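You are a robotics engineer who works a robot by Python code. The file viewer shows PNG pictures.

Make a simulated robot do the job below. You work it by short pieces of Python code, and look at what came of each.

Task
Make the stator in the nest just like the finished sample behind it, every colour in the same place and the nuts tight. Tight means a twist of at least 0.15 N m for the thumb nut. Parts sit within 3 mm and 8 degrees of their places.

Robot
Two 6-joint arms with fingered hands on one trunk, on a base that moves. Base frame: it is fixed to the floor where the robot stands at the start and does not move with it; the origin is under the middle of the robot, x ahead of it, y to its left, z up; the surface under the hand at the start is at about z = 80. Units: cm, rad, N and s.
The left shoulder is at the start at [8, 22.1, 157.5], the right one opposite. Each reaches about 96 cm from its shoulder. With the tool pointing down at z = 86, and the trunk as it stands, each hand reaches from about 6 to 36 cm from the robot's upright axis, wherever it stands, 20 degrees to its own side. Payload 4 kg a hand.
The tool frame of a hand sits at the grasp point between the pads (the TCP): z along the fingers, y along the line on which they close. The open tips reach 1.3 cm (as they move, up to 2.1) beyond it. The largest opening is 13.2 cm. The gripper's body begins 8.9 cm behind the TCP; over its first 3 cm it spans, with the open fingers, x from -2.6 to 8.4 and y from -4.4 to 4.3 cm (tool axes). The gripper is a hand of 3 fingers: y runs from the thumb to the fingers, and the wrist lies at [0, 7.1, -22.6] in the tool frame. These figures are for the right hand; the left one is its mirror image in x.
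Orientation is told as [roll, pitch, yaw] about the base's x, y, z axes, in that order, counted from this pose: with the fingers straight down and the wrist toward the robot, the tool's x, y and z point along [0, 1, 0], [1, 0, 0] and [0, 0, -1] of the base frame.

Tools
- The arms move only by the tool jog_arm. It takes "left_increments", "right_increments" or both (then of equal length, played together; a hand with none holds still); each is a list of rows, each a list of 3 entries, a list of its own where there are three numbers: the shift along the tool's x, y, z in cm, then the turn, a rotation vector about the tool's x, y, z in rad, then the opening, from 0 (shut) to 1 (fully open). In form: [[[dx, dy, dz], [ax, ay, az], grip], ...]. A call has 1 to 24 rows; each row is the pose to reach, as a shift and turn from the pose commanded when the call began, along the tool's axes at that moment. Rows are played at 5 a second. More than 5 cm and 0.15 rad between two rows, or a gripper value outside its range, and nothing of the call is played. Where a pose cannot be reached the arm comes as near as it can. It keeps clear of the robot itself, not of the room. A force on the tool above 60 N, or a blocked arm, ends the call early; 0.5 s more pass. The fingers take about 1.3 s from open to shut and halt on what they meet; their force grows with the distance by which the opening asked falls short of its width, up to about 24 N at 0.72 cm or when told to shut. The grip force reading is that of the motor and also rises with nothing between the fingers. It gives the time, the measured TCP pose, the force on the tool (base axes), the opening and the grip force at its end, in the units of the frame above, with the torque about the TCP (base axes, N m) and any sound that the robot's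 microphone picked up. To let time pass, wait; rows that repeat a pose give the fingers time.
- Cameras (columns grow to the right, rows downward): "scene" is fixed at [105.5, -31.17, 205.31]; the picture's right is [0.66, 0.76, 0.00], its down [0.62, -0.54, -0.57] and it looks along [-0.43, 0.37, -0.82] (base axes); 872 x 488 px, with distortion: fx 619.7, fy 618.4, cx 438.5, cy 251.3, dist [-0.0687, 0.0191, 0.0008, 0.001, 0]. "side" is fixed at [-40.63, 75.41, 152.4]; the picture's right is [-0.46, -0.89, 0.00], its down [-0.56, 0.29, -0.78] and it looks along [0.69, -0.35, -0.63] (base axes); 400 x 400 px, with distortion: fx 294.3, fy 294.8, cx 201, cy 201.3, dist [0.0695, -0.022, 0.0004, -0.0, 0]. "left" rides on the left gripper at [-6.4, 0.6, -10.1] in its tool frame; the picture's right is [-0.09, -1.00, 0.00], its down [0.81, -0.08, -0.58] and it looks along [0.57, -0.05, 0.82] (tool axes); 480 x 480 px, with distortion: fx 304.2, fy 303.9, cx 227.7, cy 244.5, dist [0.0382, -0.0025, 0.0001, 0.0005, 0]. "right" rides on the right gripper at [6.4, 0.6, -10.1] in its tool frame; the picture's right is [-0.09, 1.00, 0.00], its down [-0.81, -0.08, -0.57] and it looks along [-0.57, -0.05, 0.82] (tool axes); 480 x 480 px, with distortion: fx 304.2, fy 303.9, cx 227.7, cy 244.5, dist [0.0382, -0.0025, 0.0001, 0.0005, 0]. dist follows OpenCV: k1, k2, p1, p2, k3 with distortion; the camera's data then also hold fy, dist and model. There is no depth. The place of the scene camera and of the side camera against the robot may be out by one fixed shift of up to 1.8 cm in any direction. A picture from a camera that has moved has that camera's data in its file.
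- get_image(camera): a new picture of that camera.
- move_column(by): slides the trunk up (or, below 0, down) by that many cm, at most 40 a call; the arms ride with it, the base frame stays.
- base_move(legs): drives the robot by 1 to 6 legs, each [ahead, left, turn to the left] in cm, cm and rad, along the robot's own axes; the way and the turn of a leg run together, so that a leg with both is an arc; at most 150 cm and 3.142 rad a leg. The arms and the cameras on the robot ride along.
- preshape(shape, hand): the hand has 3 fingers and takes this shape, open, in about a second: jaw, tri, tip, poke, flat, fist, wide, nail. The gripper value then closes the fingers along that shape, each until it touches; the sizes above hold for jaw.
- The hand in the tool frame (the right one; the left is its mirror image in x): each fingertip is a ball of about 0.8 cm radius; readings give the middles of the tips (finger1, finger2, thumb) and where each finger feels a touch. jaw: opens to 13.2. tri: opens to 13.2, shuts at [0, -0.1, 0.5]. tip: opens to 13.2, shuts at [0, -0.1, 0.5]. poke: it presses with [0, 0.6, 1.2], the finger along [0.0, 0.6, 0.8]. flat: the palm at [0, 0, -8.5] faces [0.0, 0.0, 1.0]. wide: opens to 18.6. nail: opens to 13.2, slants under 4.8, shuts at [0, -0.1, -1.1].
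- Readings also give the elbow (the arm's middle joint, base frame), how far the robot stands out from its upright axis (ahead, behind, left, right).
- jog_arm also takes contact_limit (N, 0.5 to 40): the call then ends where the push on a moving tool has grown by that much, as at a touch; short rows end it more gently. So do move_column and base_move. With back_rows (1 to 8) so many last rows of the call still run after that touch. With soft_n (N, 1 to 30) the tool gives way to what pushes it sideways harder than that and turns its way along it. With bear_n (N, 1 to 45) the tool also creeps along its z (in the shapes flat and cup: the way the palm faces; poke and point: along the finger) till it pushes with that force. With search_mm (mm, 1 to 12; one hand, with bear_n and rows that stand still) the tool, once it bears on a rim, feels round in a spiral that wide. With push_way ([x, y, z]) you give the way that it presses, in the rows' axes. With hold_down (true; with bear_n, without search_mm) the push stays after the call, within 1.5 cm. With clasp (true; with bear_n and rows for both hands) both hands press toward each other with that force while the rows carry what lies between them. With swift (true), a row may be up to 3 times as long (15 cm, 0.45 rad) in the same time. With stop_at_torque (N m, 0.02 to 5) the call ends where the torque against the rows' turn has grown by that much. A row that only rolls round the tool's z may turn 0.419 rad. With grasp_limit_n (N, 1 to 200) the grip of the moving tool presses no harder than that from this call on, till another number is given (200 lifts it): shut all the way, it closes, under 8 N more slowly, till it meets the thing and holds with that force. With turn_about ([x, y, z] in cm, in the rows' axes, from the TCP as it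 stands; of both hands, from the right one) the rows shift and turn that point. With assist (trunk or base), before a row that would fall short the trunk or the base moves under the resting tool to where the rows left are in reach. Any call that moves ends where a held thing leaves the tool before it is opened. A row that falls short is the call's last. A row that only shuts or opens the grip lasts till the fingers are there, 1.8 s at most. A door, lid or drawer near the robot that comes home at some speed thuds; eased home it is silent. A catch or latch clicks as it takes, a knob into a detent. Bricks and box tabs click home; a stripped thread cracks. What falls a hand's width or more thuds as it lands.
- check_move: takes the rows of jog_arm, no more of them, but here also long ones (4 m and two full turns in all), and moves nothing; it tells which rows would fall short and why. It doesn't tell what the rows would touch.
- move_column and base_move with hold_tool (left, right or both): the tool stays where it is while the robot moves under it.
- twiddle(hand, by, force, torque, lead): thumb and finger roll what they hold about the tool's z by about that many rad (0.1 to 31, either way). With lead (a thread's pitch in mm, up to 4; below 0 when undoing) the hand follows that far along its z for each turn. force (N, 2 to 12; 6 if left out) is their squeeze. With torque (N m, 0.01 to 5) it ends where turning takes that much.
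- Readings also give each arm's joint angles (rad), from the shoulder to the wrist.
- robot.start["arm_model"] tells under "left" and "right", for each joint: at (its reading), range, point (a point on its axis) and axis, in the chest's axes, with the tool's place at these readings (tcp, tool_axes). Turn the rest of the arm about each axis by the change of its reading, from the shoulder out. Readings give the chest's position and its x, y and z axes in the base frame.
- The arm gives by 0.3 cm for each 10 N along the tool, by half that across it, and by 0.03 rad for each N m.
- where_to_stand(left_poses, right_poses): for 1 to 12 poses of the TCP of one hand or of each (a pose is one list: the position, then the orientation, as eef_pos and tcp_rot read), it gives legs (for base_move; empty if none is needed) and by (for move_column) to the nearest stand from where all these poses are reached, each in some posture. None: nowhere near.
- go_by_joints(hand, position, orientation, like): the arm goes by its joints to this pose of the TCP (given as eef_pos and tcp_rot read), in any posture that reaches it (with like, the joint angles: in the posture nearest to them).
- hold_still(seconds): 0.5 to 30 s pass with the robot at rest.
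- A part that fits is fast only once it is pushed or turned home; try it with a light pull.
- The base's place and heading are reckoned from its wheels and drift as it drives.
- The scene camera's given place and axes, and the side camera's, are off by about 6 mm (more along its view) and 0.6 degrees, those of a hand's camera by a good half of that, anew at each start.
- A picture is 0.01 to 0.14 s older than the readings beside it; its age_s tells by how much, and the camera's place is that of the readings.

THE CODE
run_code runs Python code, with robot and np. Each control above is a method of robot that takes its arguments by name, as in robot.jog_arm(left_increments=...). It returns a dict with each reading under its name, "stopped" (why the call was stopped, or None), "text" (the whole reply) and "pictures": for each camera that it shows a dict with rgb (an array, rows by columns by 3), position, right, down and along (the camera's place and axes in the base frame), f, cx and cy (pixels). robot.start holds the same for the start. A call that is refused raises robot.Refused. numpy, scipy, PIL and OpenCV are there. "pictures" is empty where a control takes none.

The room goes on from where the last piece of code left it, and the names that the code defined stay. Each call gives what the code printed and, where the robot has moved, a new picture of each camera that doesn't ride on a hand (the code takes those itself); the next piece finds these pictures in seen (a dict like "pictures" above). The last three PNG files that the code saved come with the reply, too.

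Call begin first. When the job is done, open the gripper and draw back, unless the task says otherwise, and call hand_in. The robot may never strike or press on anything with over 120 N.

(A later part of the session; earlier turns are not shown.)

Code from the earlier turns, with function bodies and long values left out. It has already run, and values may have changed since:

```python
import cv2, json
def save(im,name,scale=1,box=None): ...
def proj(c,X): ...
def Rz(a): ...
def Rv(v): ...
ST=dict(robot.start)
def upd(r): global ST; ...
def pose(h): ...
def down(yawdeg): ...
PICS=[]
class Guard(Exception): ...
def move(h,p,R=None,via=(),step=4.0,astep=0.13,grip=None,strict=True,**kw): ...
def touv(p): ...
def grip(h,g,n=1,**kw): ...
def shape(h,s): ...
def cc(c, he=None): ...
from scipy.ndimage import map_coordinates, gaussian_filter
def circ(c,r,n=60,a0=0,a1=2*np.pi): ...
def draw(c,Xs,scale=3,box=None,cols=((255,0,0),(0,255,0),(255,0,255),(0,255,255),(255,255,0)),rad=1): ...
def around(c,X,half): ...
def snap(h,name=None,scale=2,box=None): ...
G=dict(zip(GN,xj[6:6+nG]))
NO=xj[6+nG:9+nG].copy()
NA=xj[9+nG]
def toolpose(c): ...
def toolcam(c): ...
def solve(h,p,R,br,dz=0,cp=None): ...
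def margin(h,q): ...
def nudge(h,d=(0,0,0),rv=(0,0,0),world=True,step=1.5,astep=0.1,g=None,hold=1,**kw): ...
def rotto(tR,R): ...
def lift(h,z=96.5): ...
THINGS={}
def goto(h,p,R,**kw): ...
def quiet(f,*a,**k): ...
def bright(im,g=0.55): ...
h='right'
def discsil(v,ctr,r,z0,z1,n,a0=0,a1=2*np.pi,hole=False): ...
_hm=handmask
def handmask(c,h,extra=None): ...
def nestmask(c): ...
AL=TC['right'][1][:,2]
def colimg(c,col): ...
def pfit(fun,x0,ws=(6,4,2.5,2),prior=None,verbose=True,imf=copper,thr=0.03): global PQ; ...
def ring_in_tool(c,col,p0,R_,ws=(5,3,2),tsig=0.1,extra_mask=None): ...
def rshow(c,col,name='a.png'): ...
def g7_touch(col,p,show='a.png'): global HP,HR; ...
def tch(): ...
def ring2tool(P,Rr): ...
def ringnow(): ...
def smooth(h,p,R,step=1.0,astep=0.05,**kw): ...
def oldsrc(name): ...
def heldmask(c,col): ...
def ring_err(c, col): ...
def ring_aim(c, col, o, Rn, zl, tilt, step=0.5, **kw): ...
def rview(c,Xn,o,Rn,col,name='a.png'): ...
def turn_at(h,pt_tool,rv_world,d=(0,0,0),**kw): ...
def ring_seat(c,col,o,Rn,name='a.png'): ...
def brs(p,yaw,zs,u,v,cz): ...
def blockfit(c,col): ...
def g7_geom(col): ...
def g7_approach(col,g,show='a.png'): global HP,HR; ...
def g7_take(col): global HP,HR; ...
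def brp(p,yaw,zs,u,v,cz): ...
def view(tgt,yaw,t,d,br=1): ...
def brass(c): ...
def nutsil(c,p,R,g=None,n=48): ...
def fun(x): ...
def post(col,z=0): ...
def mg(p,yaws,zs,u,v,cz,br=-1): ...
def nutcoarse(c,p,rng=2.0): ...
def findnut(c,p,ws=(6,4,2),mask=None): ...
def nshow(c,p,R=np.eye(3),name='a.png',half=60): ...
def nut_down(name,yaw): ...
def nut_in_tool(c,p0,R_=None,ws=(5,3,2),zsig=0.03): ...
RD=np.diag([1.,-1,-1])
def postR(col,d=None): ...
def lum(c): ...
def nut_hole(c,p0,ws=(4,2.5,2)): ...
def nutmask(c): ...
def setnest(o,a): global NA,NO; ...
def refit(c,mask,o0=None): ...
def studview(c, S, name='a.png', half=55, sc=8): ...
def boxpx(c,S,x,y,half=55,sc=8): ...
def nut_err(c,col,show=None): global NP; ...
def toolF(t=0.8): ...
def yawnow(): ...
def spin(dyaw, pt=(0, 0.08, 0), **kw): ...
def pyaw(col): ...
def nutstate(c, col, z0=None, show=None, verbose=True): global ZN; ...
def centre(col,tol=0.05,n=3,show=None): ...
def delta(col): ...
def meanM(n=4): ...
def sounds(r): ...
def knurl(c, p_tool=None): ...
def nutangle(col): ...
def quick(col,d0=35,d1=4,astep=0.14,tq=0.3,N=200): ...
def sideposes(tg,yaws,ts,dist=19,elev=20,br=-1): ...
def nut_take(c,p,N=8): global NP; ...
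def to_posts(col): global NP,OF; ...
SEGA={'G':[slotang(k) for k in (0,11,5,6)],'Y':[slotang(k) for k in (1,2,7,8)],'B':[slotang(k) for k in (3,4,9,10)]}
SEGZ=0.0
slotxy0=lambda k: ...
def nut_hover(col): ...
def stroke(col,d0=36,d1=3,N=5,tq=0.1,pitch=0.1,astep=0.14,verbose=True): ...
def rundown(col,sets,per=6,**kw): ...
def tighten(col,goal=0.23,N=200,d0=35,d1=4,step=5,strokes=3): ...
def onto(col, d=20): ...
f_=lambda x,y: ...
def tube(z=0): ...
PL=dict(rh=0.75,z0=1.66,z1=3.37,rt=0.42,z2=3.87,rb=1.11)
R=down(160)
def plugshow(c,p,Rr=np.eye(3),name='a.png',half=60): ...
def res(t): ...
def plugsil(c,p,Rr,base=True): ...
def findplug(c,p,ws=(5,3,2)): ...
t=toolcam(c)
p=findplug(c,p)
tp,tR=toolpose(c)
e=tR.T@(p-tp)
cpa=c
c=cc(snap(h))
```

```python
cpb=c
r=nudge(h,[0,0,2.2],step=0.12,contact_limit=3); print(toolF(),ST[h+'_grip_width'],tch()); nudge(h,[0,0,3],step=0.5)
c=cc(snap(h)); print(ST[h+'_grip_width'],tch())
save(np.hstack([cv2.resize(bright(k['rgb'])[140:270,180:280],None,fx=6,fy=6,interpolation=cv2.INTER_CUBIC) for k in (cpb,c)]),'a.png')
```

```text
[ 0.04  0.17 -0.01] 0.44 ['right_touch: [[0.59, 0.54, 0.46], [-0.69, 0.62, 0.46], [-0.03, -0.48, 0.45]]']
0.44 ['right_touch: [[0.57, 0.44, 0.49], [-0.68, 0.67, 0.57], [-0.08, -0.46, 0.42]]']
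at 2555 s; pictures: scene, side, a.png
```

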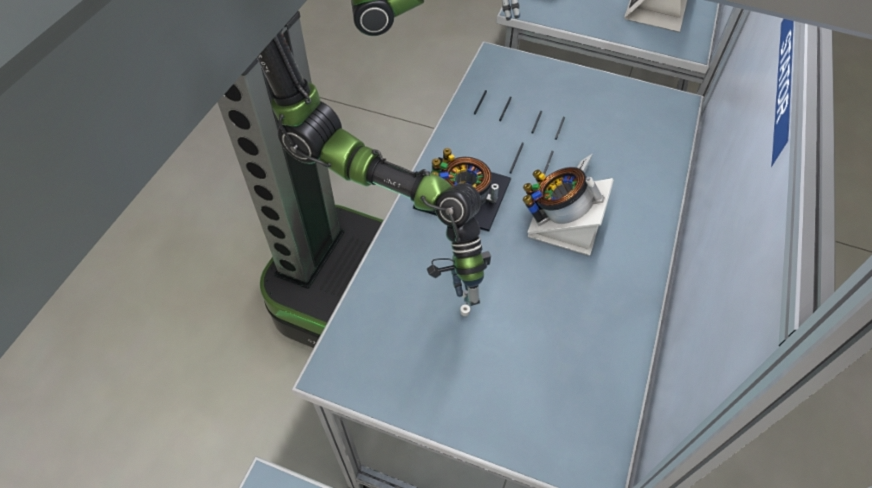

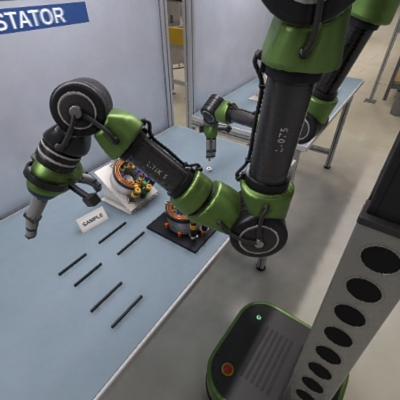

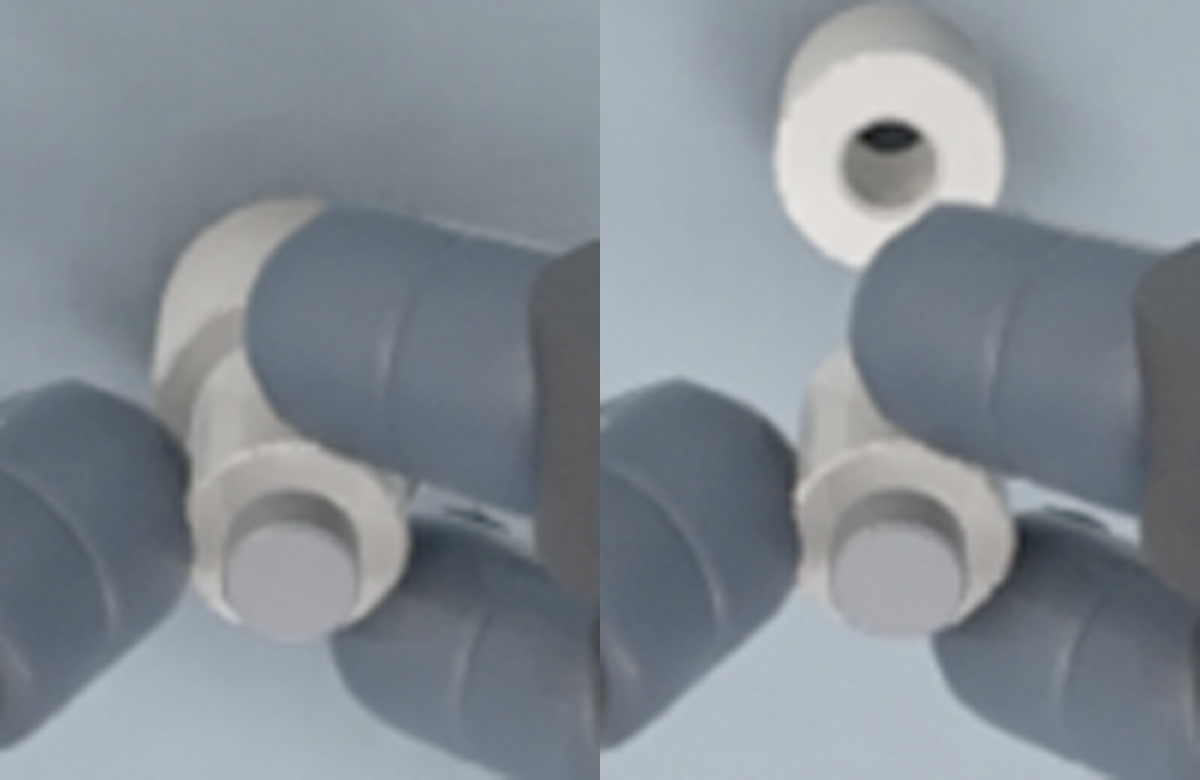

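```python
def tip_in_tool(c,p0):
    t=toolcam(c); v=RD.T@(np.array(t['position'])-p0); X,T,N=discsil(v,[0,0],PL['rt'],PL['z1'],PL['z2'],24); k=N[:,0]>-0.6; X,T,N=X[k]@RD.T+p0,T[k]@RD.T,-N[k]@RD.T
    x=pfit(lambda x:[(t,X+[x[0],x[1],0],T,N)],[0,0],(4,2.5,2),imf=lum,thr=0.01,verbose=False); return p0+[x[0],x[1],0]
PP=np.array([-0.02,0.15,3.24]); print([tip_in_tool(k,PP) for k in (cpa,cpb,c)]); T0=tip_in_tool(cpa,PP)
def plugmask(c): return _hm(c,h,np.vstack([circ(PP-[0,0,z],0.85,12)[0] for z in (1.5,3.9)]))
lift(h,94); R=down(np.degrees(NA)+180)
goto(h,NO+[0,0,10.5]-R@[2,0,0],R,br=-1,held=3.3); c=cc(snap(h)); print(tip_in_tool(c,PP),ST[h+'_grip_width'])
def colourcoarse(c,rng=2):
    ims={k:gaussian_filter(colimg(c,k)-colimg(c,k).min(),1.0) for k in 'YGB'}; best=(-1,)
    for dx in np.arange(-rng,rng+.01,.1):
        for dy in np.arange(-rng,rng+.01,.1):
            sc=0
            for k in 'YGB':
                P=np.array([[r*np.cos(a),r*np.sin(a),SEGZ] for a in SEGA[k] for r in (2.9,3.5)])@Rz(NA).T+NO+[dx,dy,0]; q=proj(c,P); sc+=map_coordinates(ims[k],[q[:,1],q[:,0]],order=1,cval=0).sum()
            if sc>best[0]: best=(sc,dx,dy)
    return NO+[best[1],best[2],0]
USE=(3,4)
o,a,Xn=refit(c,plugmask(c),colourcoarse(c)); d=dict(c); d['rgb']=bright(c['rgb']); save(draw(d,[Xn],2,rad=.8),'a.png')
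```

```text
[array([-0.  ,  0.15,  3.24]), array([-0.02,  0.13,  3.24]), array([-0.02,  0.16,  3.24])]
[-0.04  0.18  3.24] 0.58
fit n=367 inl=0.85 med=0.22
fit n=363 inl=0.85 med=0.22
moved [0.06 0.02 0.11] 0.05992364241733726
at 2559 s; pictures: scene, side, a.png
```

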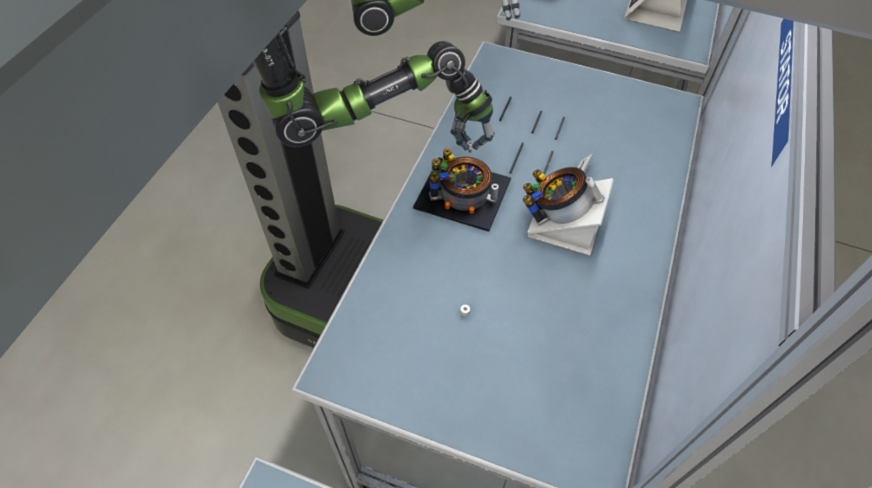

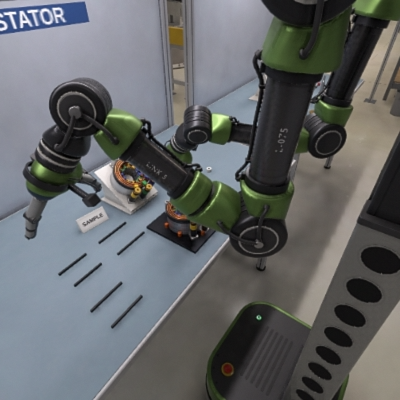

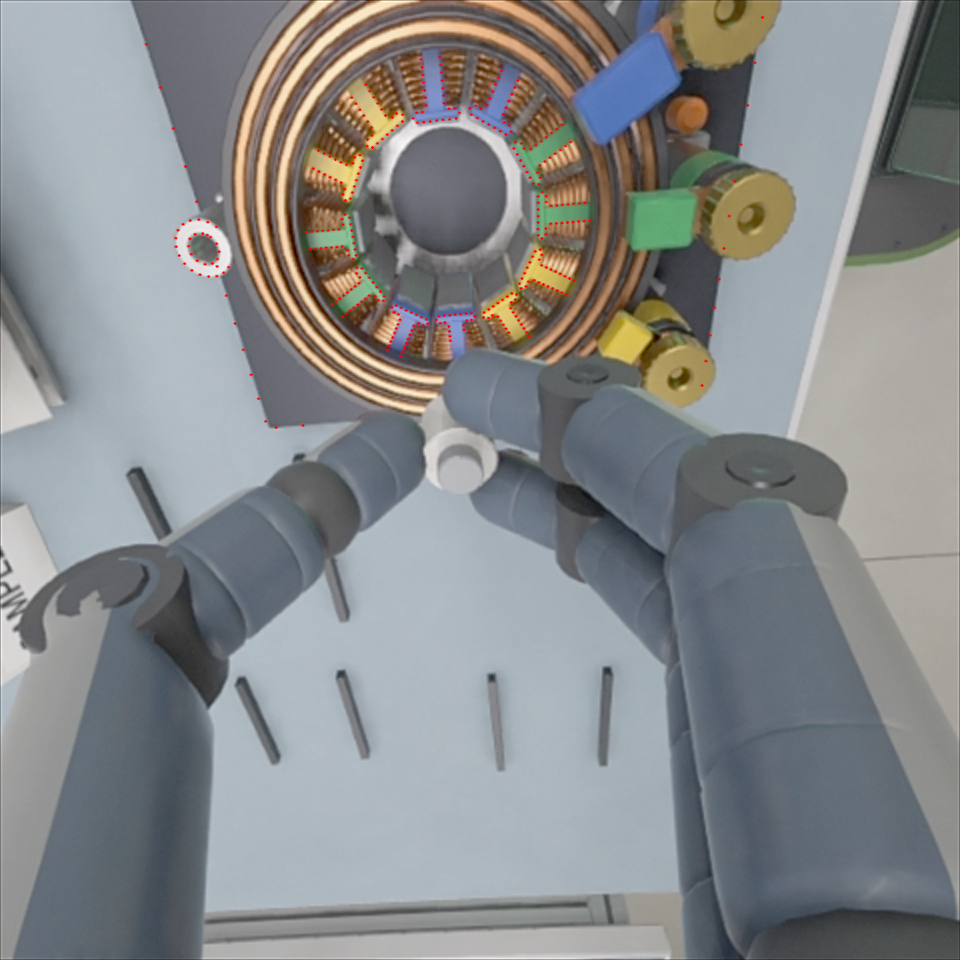

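```python
setnest(o,a); OF=o.copy(); PP=np.array([-0.03,0.17,3.24])
def plug_err(c,show=None):
    global PP
    PP=tip_in_tool(c,PP); o,a,Xn=quiet(refit,c,plugmask(c),OF); S=o+Rz(a)@[G['tx'],0,0]; tp,tR=toolpose(c); P=tp+tR@(PP-0.22*AL); e=P-S
    print('PP',PP,'nest',o-NO,'n',len(Xn),'stem-tube (tool axes)',tR.T@e*[1,1,-1],ST[h+'_grip_width'])
    if show:
        d=dict(c); d['rgb']=c['rgb']; save(np.hstack([draw(d,[circ(S,G['tro'],24)[0],circ(S,G['tri'],16)[0],circ(P,0.4,12)[0],circ(P+[0,0,1.66],0.75,20)[0],circ(P+[0,0,3.87],0.42,16)[0]],6,around(c,S+[0,0,1.5],55),rad=1.2),draw(d,[Xn],660/300,(180,0,480,300),rad=.7)]),show)
    return e,S
move(h,tube(4.5)-R@PP,R); upd(robot.hold_still(seconds=0.5)); c=cc(snap(h)); e,S=plug_err(c,'b.png')
if np.abs(e[:2]).max()>0.6: raise Guard('far')
nudge(h,-e*[.85,.85,1]+[0,0,2.4],step=0.5,contact_limit=2); c=cc(snap(h)); e,S=plug_err(c,'a.png')
```

```text
PP [-0.05  0.19  3.24] nest [-0.02 -0.19  0.08] n 369 stem-tube (tool axes) [-0.09 -0.24  4.57] 0.67
PP [-0.05  0.19  3.24] nest [ 0.05 -0.02 -0.  ] n 320 stem-tube (tool axes) [-0.03  0.09  2.4 ] 0.67
at 2562 s; pictures: scene, side, b.png, a.png
```

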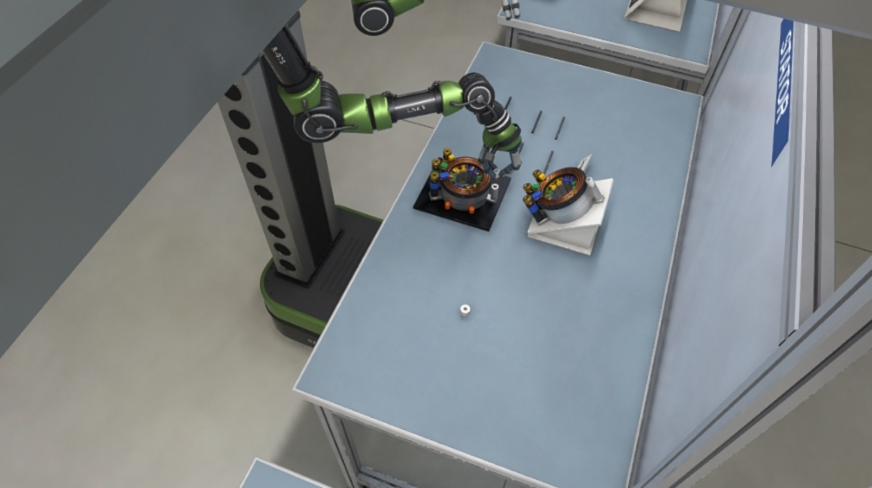

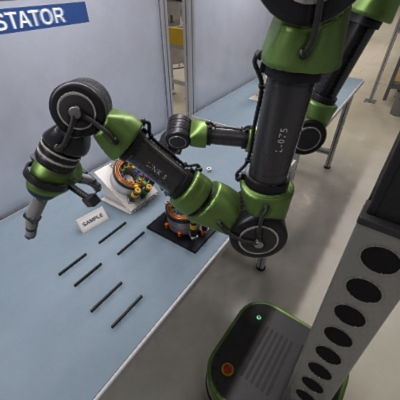

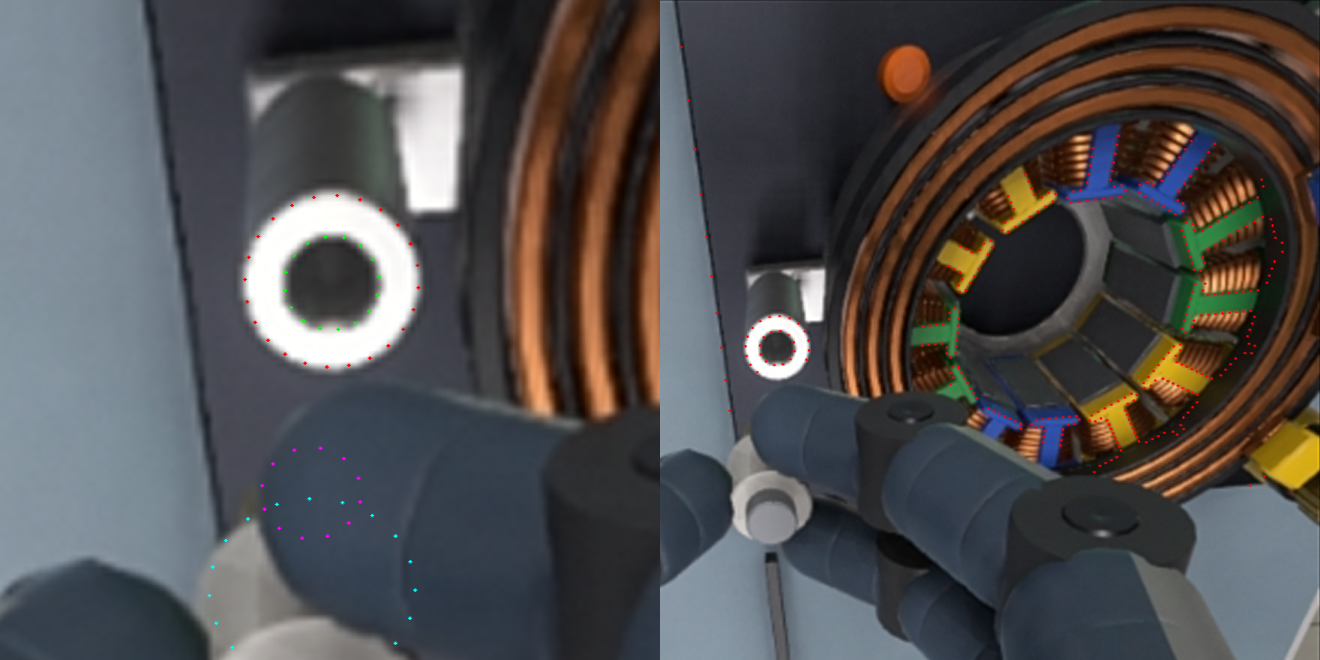

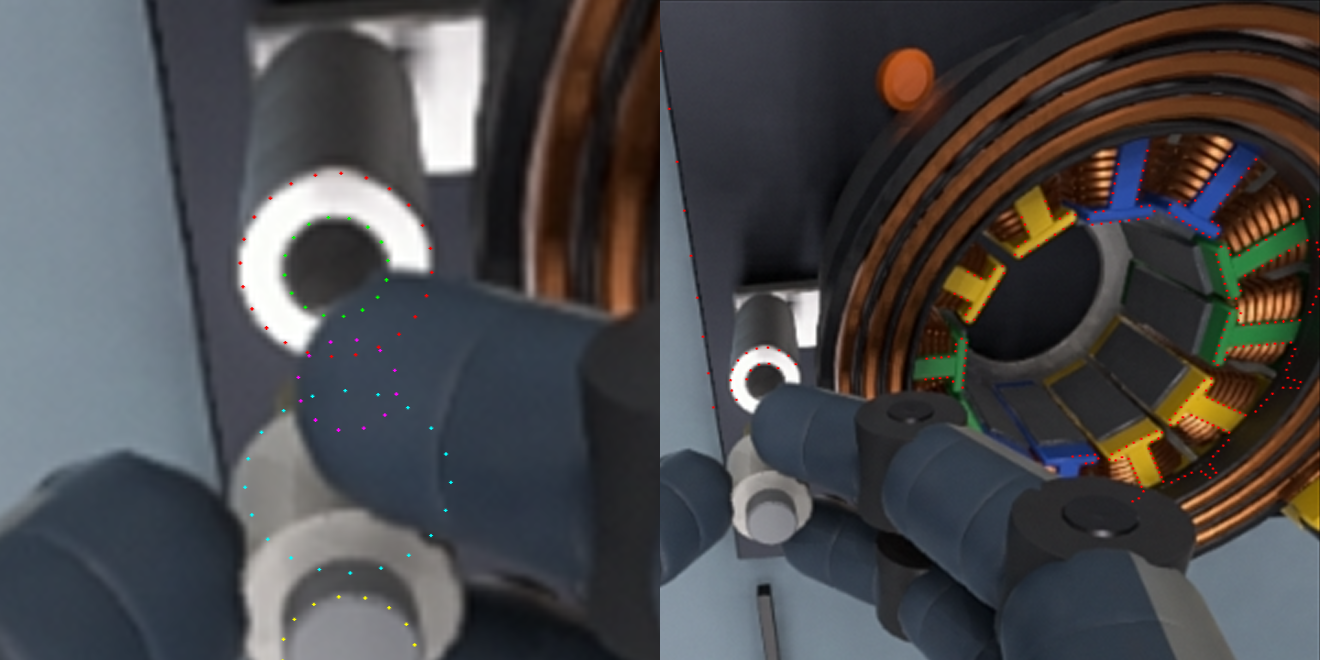

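```python
R_=[k for k in PICS if k['cam']=='right']; cl_=cc(R_[-4]); 
ims=[]
for k in (cpa,cl_,c):
    t=toolcam(k); t['rgb']=bright(k['rgb']); P0=np.array([0,0.15,3.24]); v=RD.T@(np.array(t['position'])-P0)
    ims.append(draw(t,[discsil(v,[0,0],0.75,1.66,3.37,32)[0]@RD.T+P0,circ([0,0,3.87],0.42,16)[0]@RD.T+P0,np.vstack([circ([0,0,z],0.4,16)[0] for z in (0.1,0.9)])@RD.T+P0],9,(203,175,253,255),rad=1.3))
save(np.hstack(ims),'a.png')
```

```text
at 2562 s; pictures: a.png
```

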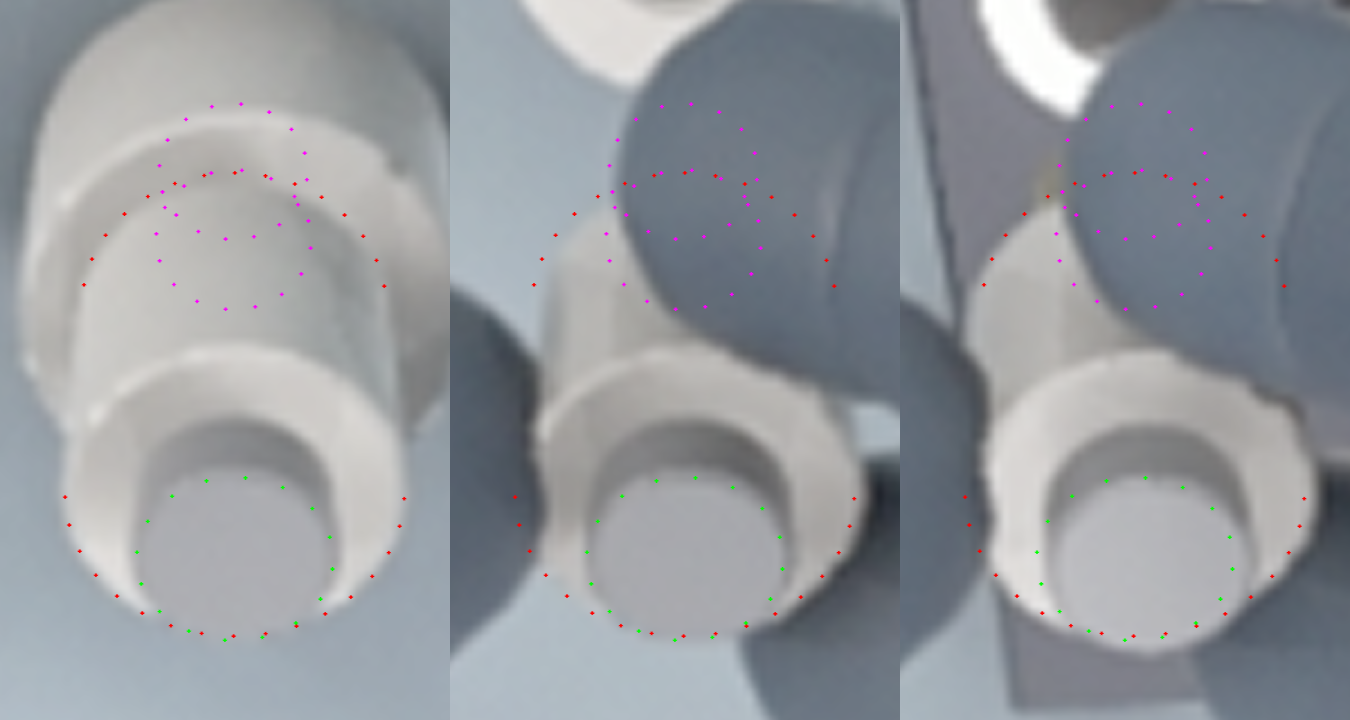

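```python
OFS=np.array([0.04,-0.13,0])
def corr(e):
    tR=pose(h)[1]; return -(e+tR@OFS)*[1,1,0]
nudge(h,corr(e)*.85+[0,0,0.7-e[2]],step=0.3,contact_limit=2); c=cc(snap(h)); e,S=plug_err(c,'b.png')
nudge(h,corr(e)*.8+[0,0,0.4-e[2]],step=0.1,contact_limit=2); c=cc(snap(h)); e,S=plug_err(c)
r=nudge(h,corr(e)*.6+[0,0,-0.85],step=0.04,contact_limit=1.3); print(toolF(),tch()); c=cc(snap(h)); e,S=plug_err(c,'a.png')
```

```text
PP [-0.05  0.19  3.24] nest [-0.02 -0.02 -0.13] n 302 stem-tube (tool axes) [-0.05  0.16  0.61] 0.67
PP [-0.05  0.19  3.24] nest [ 0.07 -0.04 -0.  ] n 304 stem-tube (tool axes) [-0.08  0.1   0.47] 0.67
[ 0.53  0.04 -1.24] ['right_touch: [[0.58, 0.52, 0.44], [-0.66, 0.74, 0.54], [-0.02, -0.44, 0.38]]']
PP [-0.06  0.12  3.24] nest [-0.03 -0.16  0.11] n 318 stem-tube (tool axes) [-0.12 -0.04 -0.41] 0.53
at 2570 s; pictures: scene, side, b.png, a.png
```

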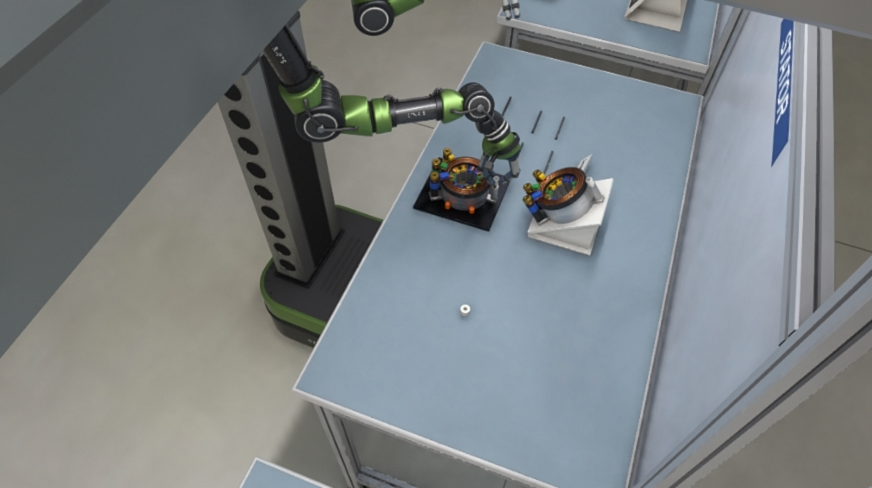

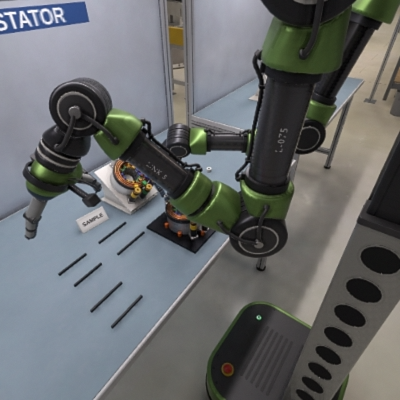

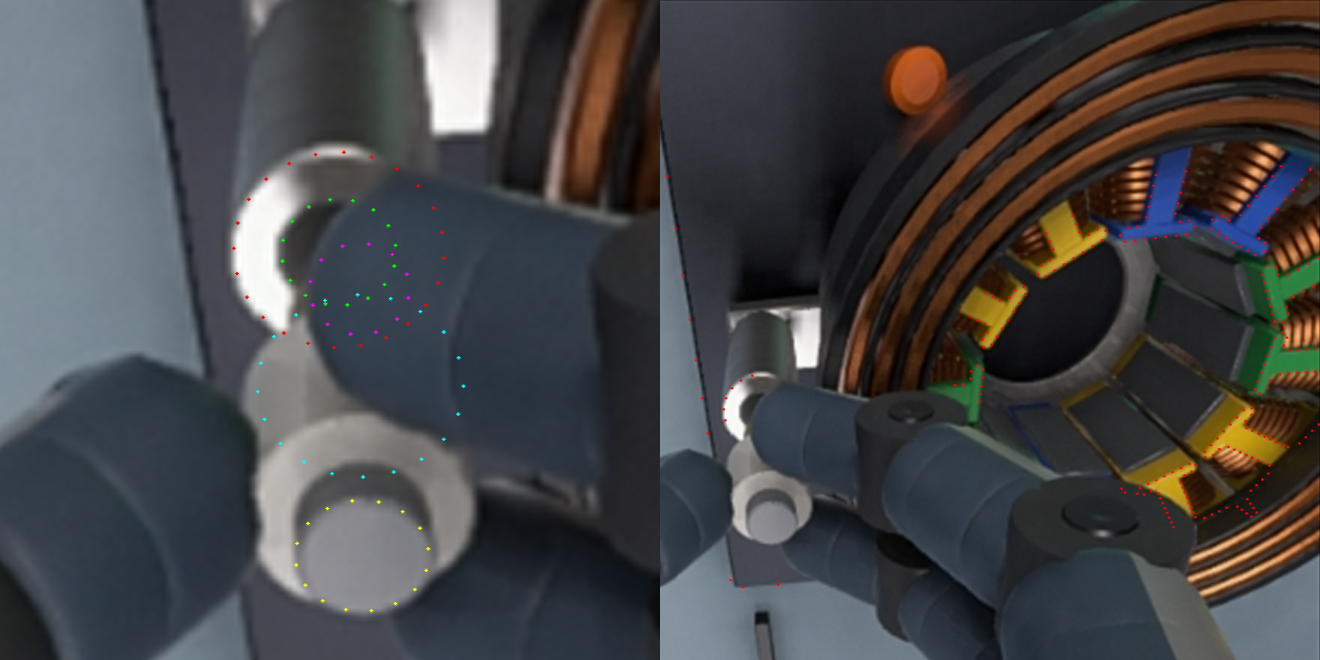

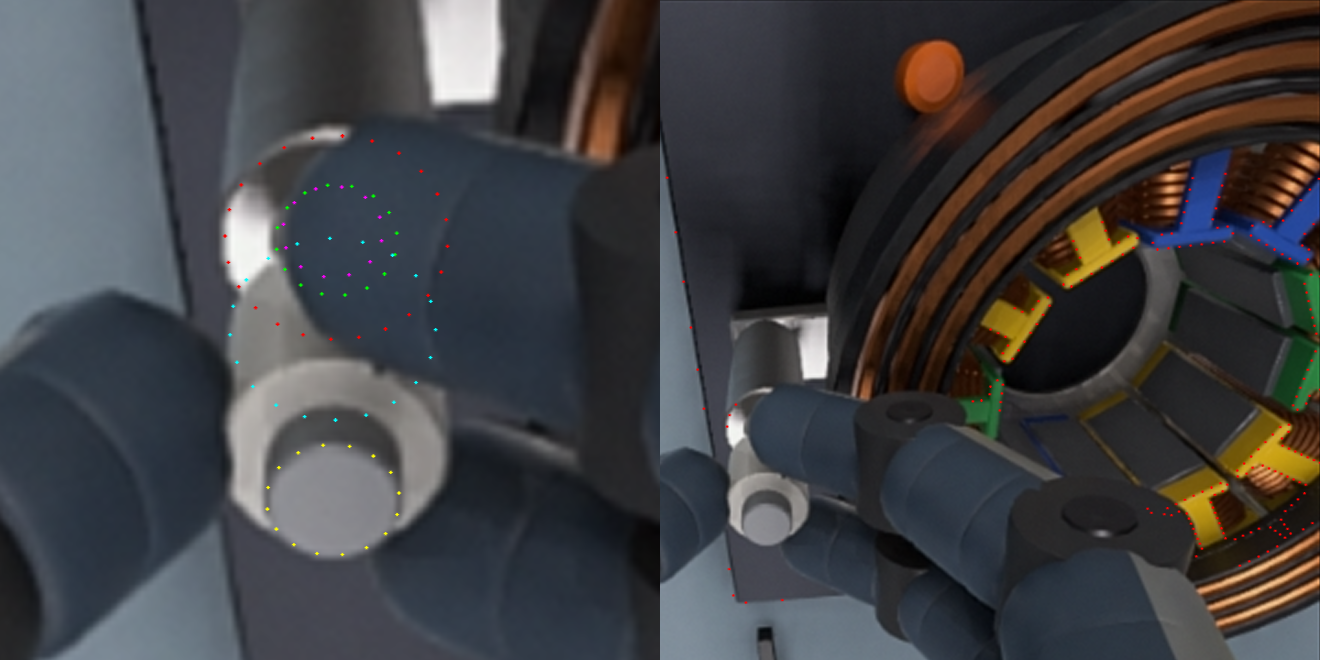

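```python
nudge(h,[0.1,0.02,0],world=False); print(toolF()); c=cc(snap(h)); e,S=plug_err(c)
r=nudge(h,[0,0,-0.7],step=0.04,contact_limit=1.8); print(toolF(),tch()); c=cc(snap(h)); e,S=plug_err(c,'a.png')
```

```text
[ 0.08 -0.23  0.42]
PP [-0.04  0.13  3.24] nest [ 0.1  -0.04 -0.  ] n 313 stem-tube (tool axes) [ 0.01  0.02 -0.48] 0.53
STOP: stopped in row 19 (right hand): the force on the tool changed by as much as was asked; the commanded pose now lies on the row's line, as far along as the tool got
[ 0.42 -0.75 -1.53] ['right_touch: [[0.63, 0.56, 0.41], [-0.82, 0.96, 0.63], [-0.09, -0.47, 0.54]]']
PP [-0.01  0.18  3.24] nest [-0.02  0.02 -0.01] n 298 stem-tube (tool axes) [ 0.1   0.08 -1.08] 0.42
at 2577 s; pictures: scene, side, a.png
```

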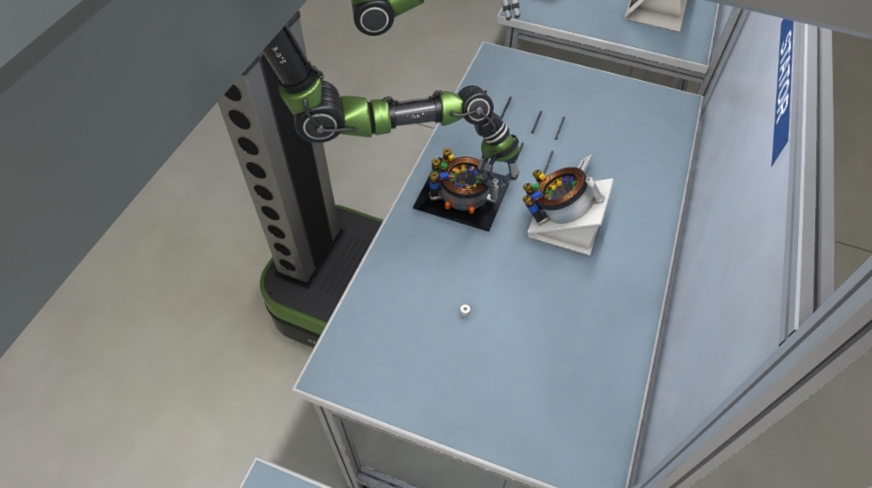

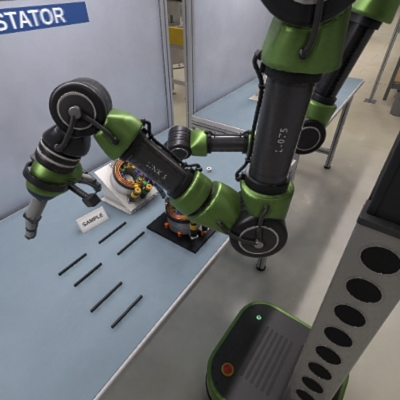

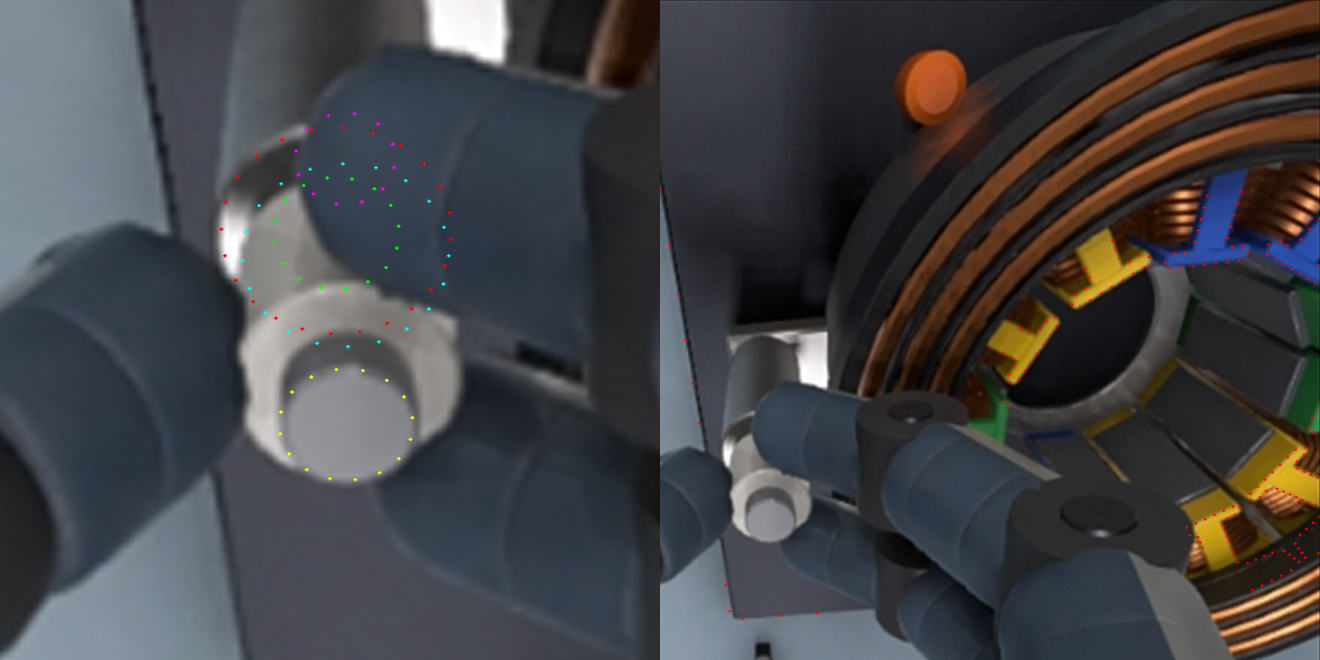

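```python
nudge(h,[-0.05,-0.05,-0.22],world=False); print(toolF(),tch())
r=grip(h,0.1,2); print(toolF(),tch(),sounds(r))
nudge(h,[0,0,2.5],step=0.25); grip(h,0.5,1); nudge(h,[0,0,1.5]); c=cc(snap(h))
o,a,Xn=refit(c,handmask(c,h),OF); S=o+Rz(a)@[G['tx'],0,0]
def plug_seat(c,S,name='a.png'):
    p0=S-[0,0,1.66]; X,T,N=plugsil(c,p0,np.eye(3),base=False); tR=toolpose(c)[1]
    v=np.array(c['position'])-p0; k=(X[:,2]-p0[2])>3.3
    x=pfit(lambda x:[(c,X[k]+[0,0,x[0]]+tR[:,1]*x[1],T[k],N[k])],[0,0],(6,4,2),imf=lum,thr=0.01,verbose=False); print('plug dz, side',x,PQ)
    save(draw(c,[X+[0,0,x[0]]+tR[:,1]*x[1],circ(S,G['tro'],24)[0]],8,around(c,S+[0,0,1],50),rad=1.3),name); return x
plug_seat(c,S); save(bright(c['rgb']),'b.png',2)
```

```text
[ 0.14 -0.59  0.18] ['right_touch: [[0.53, 0.58, 0.43], [-0.68, 0.65, 0.54], [-0.13, -0.48, 0.5]]']
[ 0.04  0.15 -0.17] [] []
fit n=206 inl=0.86 med=0.18
fit n=205 inl=0.87 med=0.17
moved [-0.03 -0.08  0.02] 0.1157295458744081
plug dz, side [-0.02 -0.03] (41, 0.18)
at 2584 s; pictures: scene, side, a.png, b.png
```

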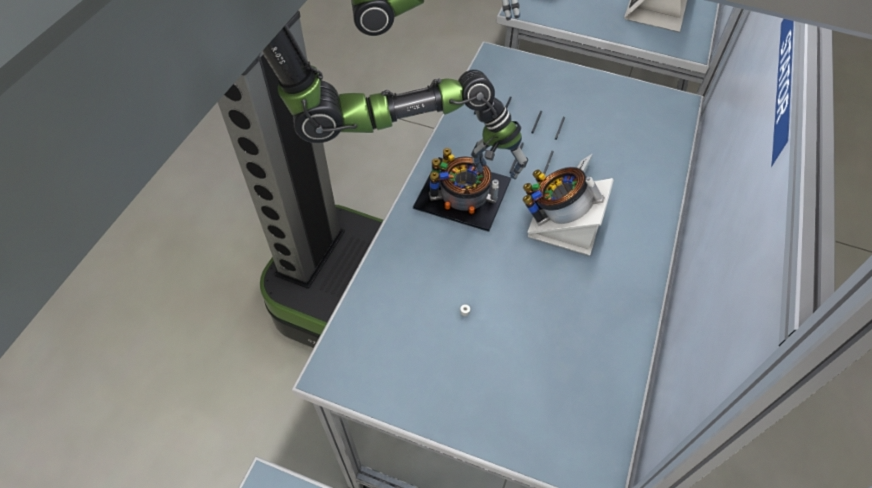

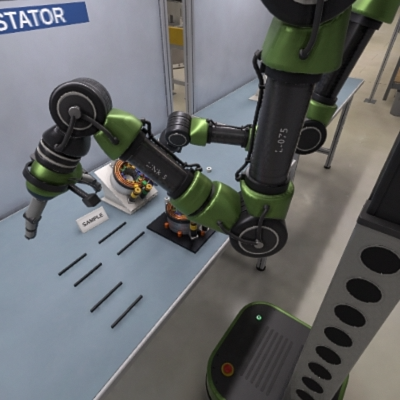

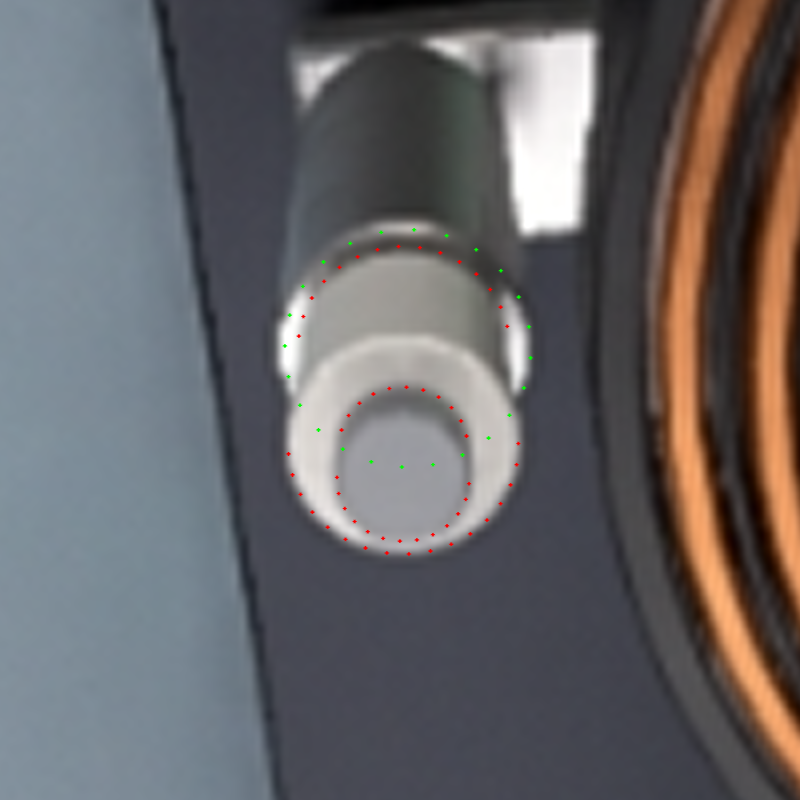

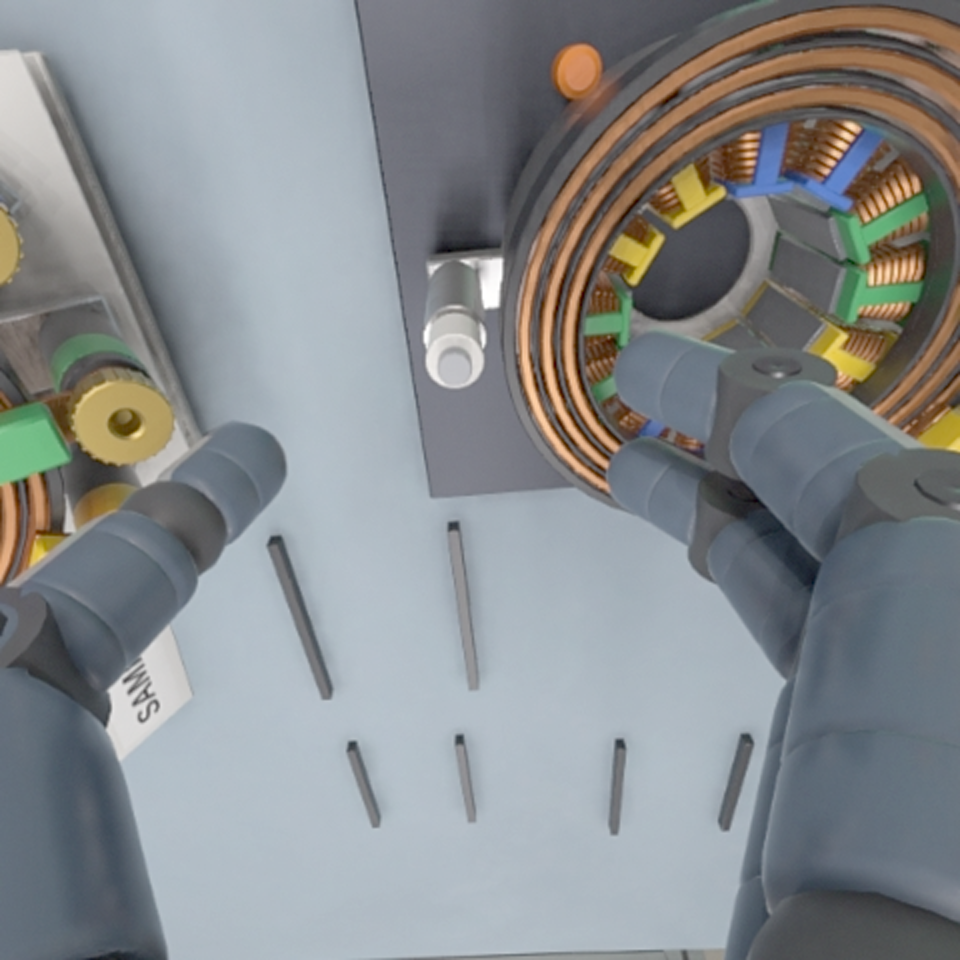

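```python
grip(h,0.3,1); th=np.array(ST[h+'_fingertips'])[2]; c=cc(snap(h)); o,a,Xn=quiet(refit,c,handmask(c,h),OF); S=o+Rz(a)@[G['tx'],0,0]; tp,tR=toolpose(c)
nudge(h,S+[0,0,2.2+0.8+0.7]-tR@(th-0.22*AL)-tp,step=0.8,contact_limit=2)
z0=pose(h)[0][2]; r=nudge(h,[0,0,-1.1],step=0.05,contact_limit=5); print(z0-pose(h)[0][2],toolF(),tch(),sounds(r),r['text'].split('chest axes')[1].split('\n',1)[1:])
nudge(h,[0,0,3],step=0.4); move(h,tube(7.5),pose(h)[1]); grip(h,0.5,1); c=cc(snap(h)); o,a,Xn=quiet(refit,c,handmask(c,h),OF); S=o+Rz(a)@[G['tx'],0,0]; plug_seat(c,S)
for l in sideposes(tube(0.8),(190,210,225),(-10,-20),dist=21,elev=18): print(l[:3],touv(l[3]))
```

```text
STOP: stopped in row 18 (right hand): the force on the tool changed by as much as was asked; the commanded pose now lies on the row's line, as far along as the tool got
0.6200000000000045 [-0.08  0.19 -0.  ] [] ['heard: snap'] ["heard: snap\nstopped in row 18 (right hand): the force on the tool changed by as much as was asked; the commanded pose now lies on the row's line, as far along as the tool got"]
plug dz, side [-0.05 -0.01] (41, 0.17)
(np.float64(0.36), 190, -10) [54.25 15.63 84.97]
(np.float64(0.32), 190, -20) [54.7  17.01 86.53]
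(np.float64(0.15), 210, -10) [58.34 15.3  84.97]
at 2596 s; pictures: scene, side, a.png
```

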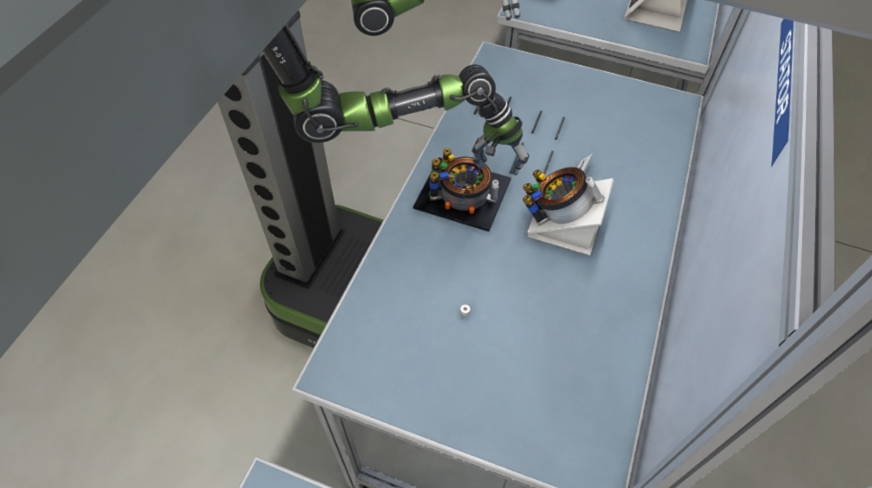

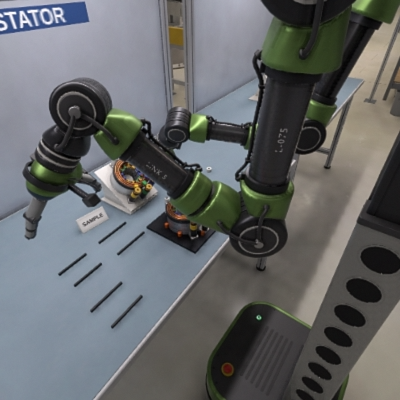

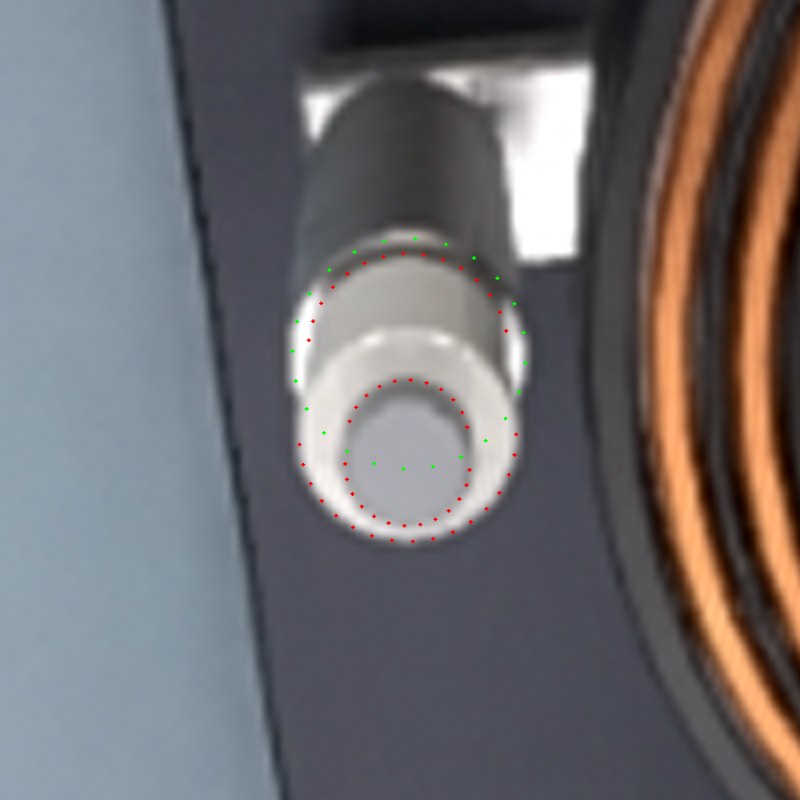

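```python
move(h,NO+[0,0,11],down(180),via=[(pose(h)[0]+[0,0,3],None)])
shape(h,'poke'); print(ST[h+'_fingertips'],ST[h+'_grip_width']); c=cc(snap(h)); save(bright(c['rgb']),'a.png',2)
for t in (0,15,30):
    R=down(180)@Rv([np.radians(t),0,0]); print(t,R@[0,0.6,0.8],[round(margin(h,solve(h,NO+[dx,dy,z]-R@[0,0.6,1.2],R,-1)),2) for dx,dy,z in ((0,0,0),(5,0,4),(-5,0,4),(0,5,4),(0,-5,4))])
```

```text
[[1.17, 1.2, -2.18], [-1.18, 1.24, -2.1], [0.04, 2.63, -1.19]] 0.0
0 [-0.6  0.  -0.8] [np.float64(0.52), np.float64(0.56), np.float64(0.48), np.float64(0.56), np.float64(0.39)]
15 [-0.37  0.   -0.93] [np.float64(0.49), np.float64(0.51), np.float64(0.45), np.float64(0.56), np.float64(0.35)]
30 [-0.12  0.   -0.99] [np.float64(0.51), np.float64(0.49), np.float64(0.38), np.float64(0.51), np.float64(0.34)]
at 2599 s; pictures: scene, side, a.png
```

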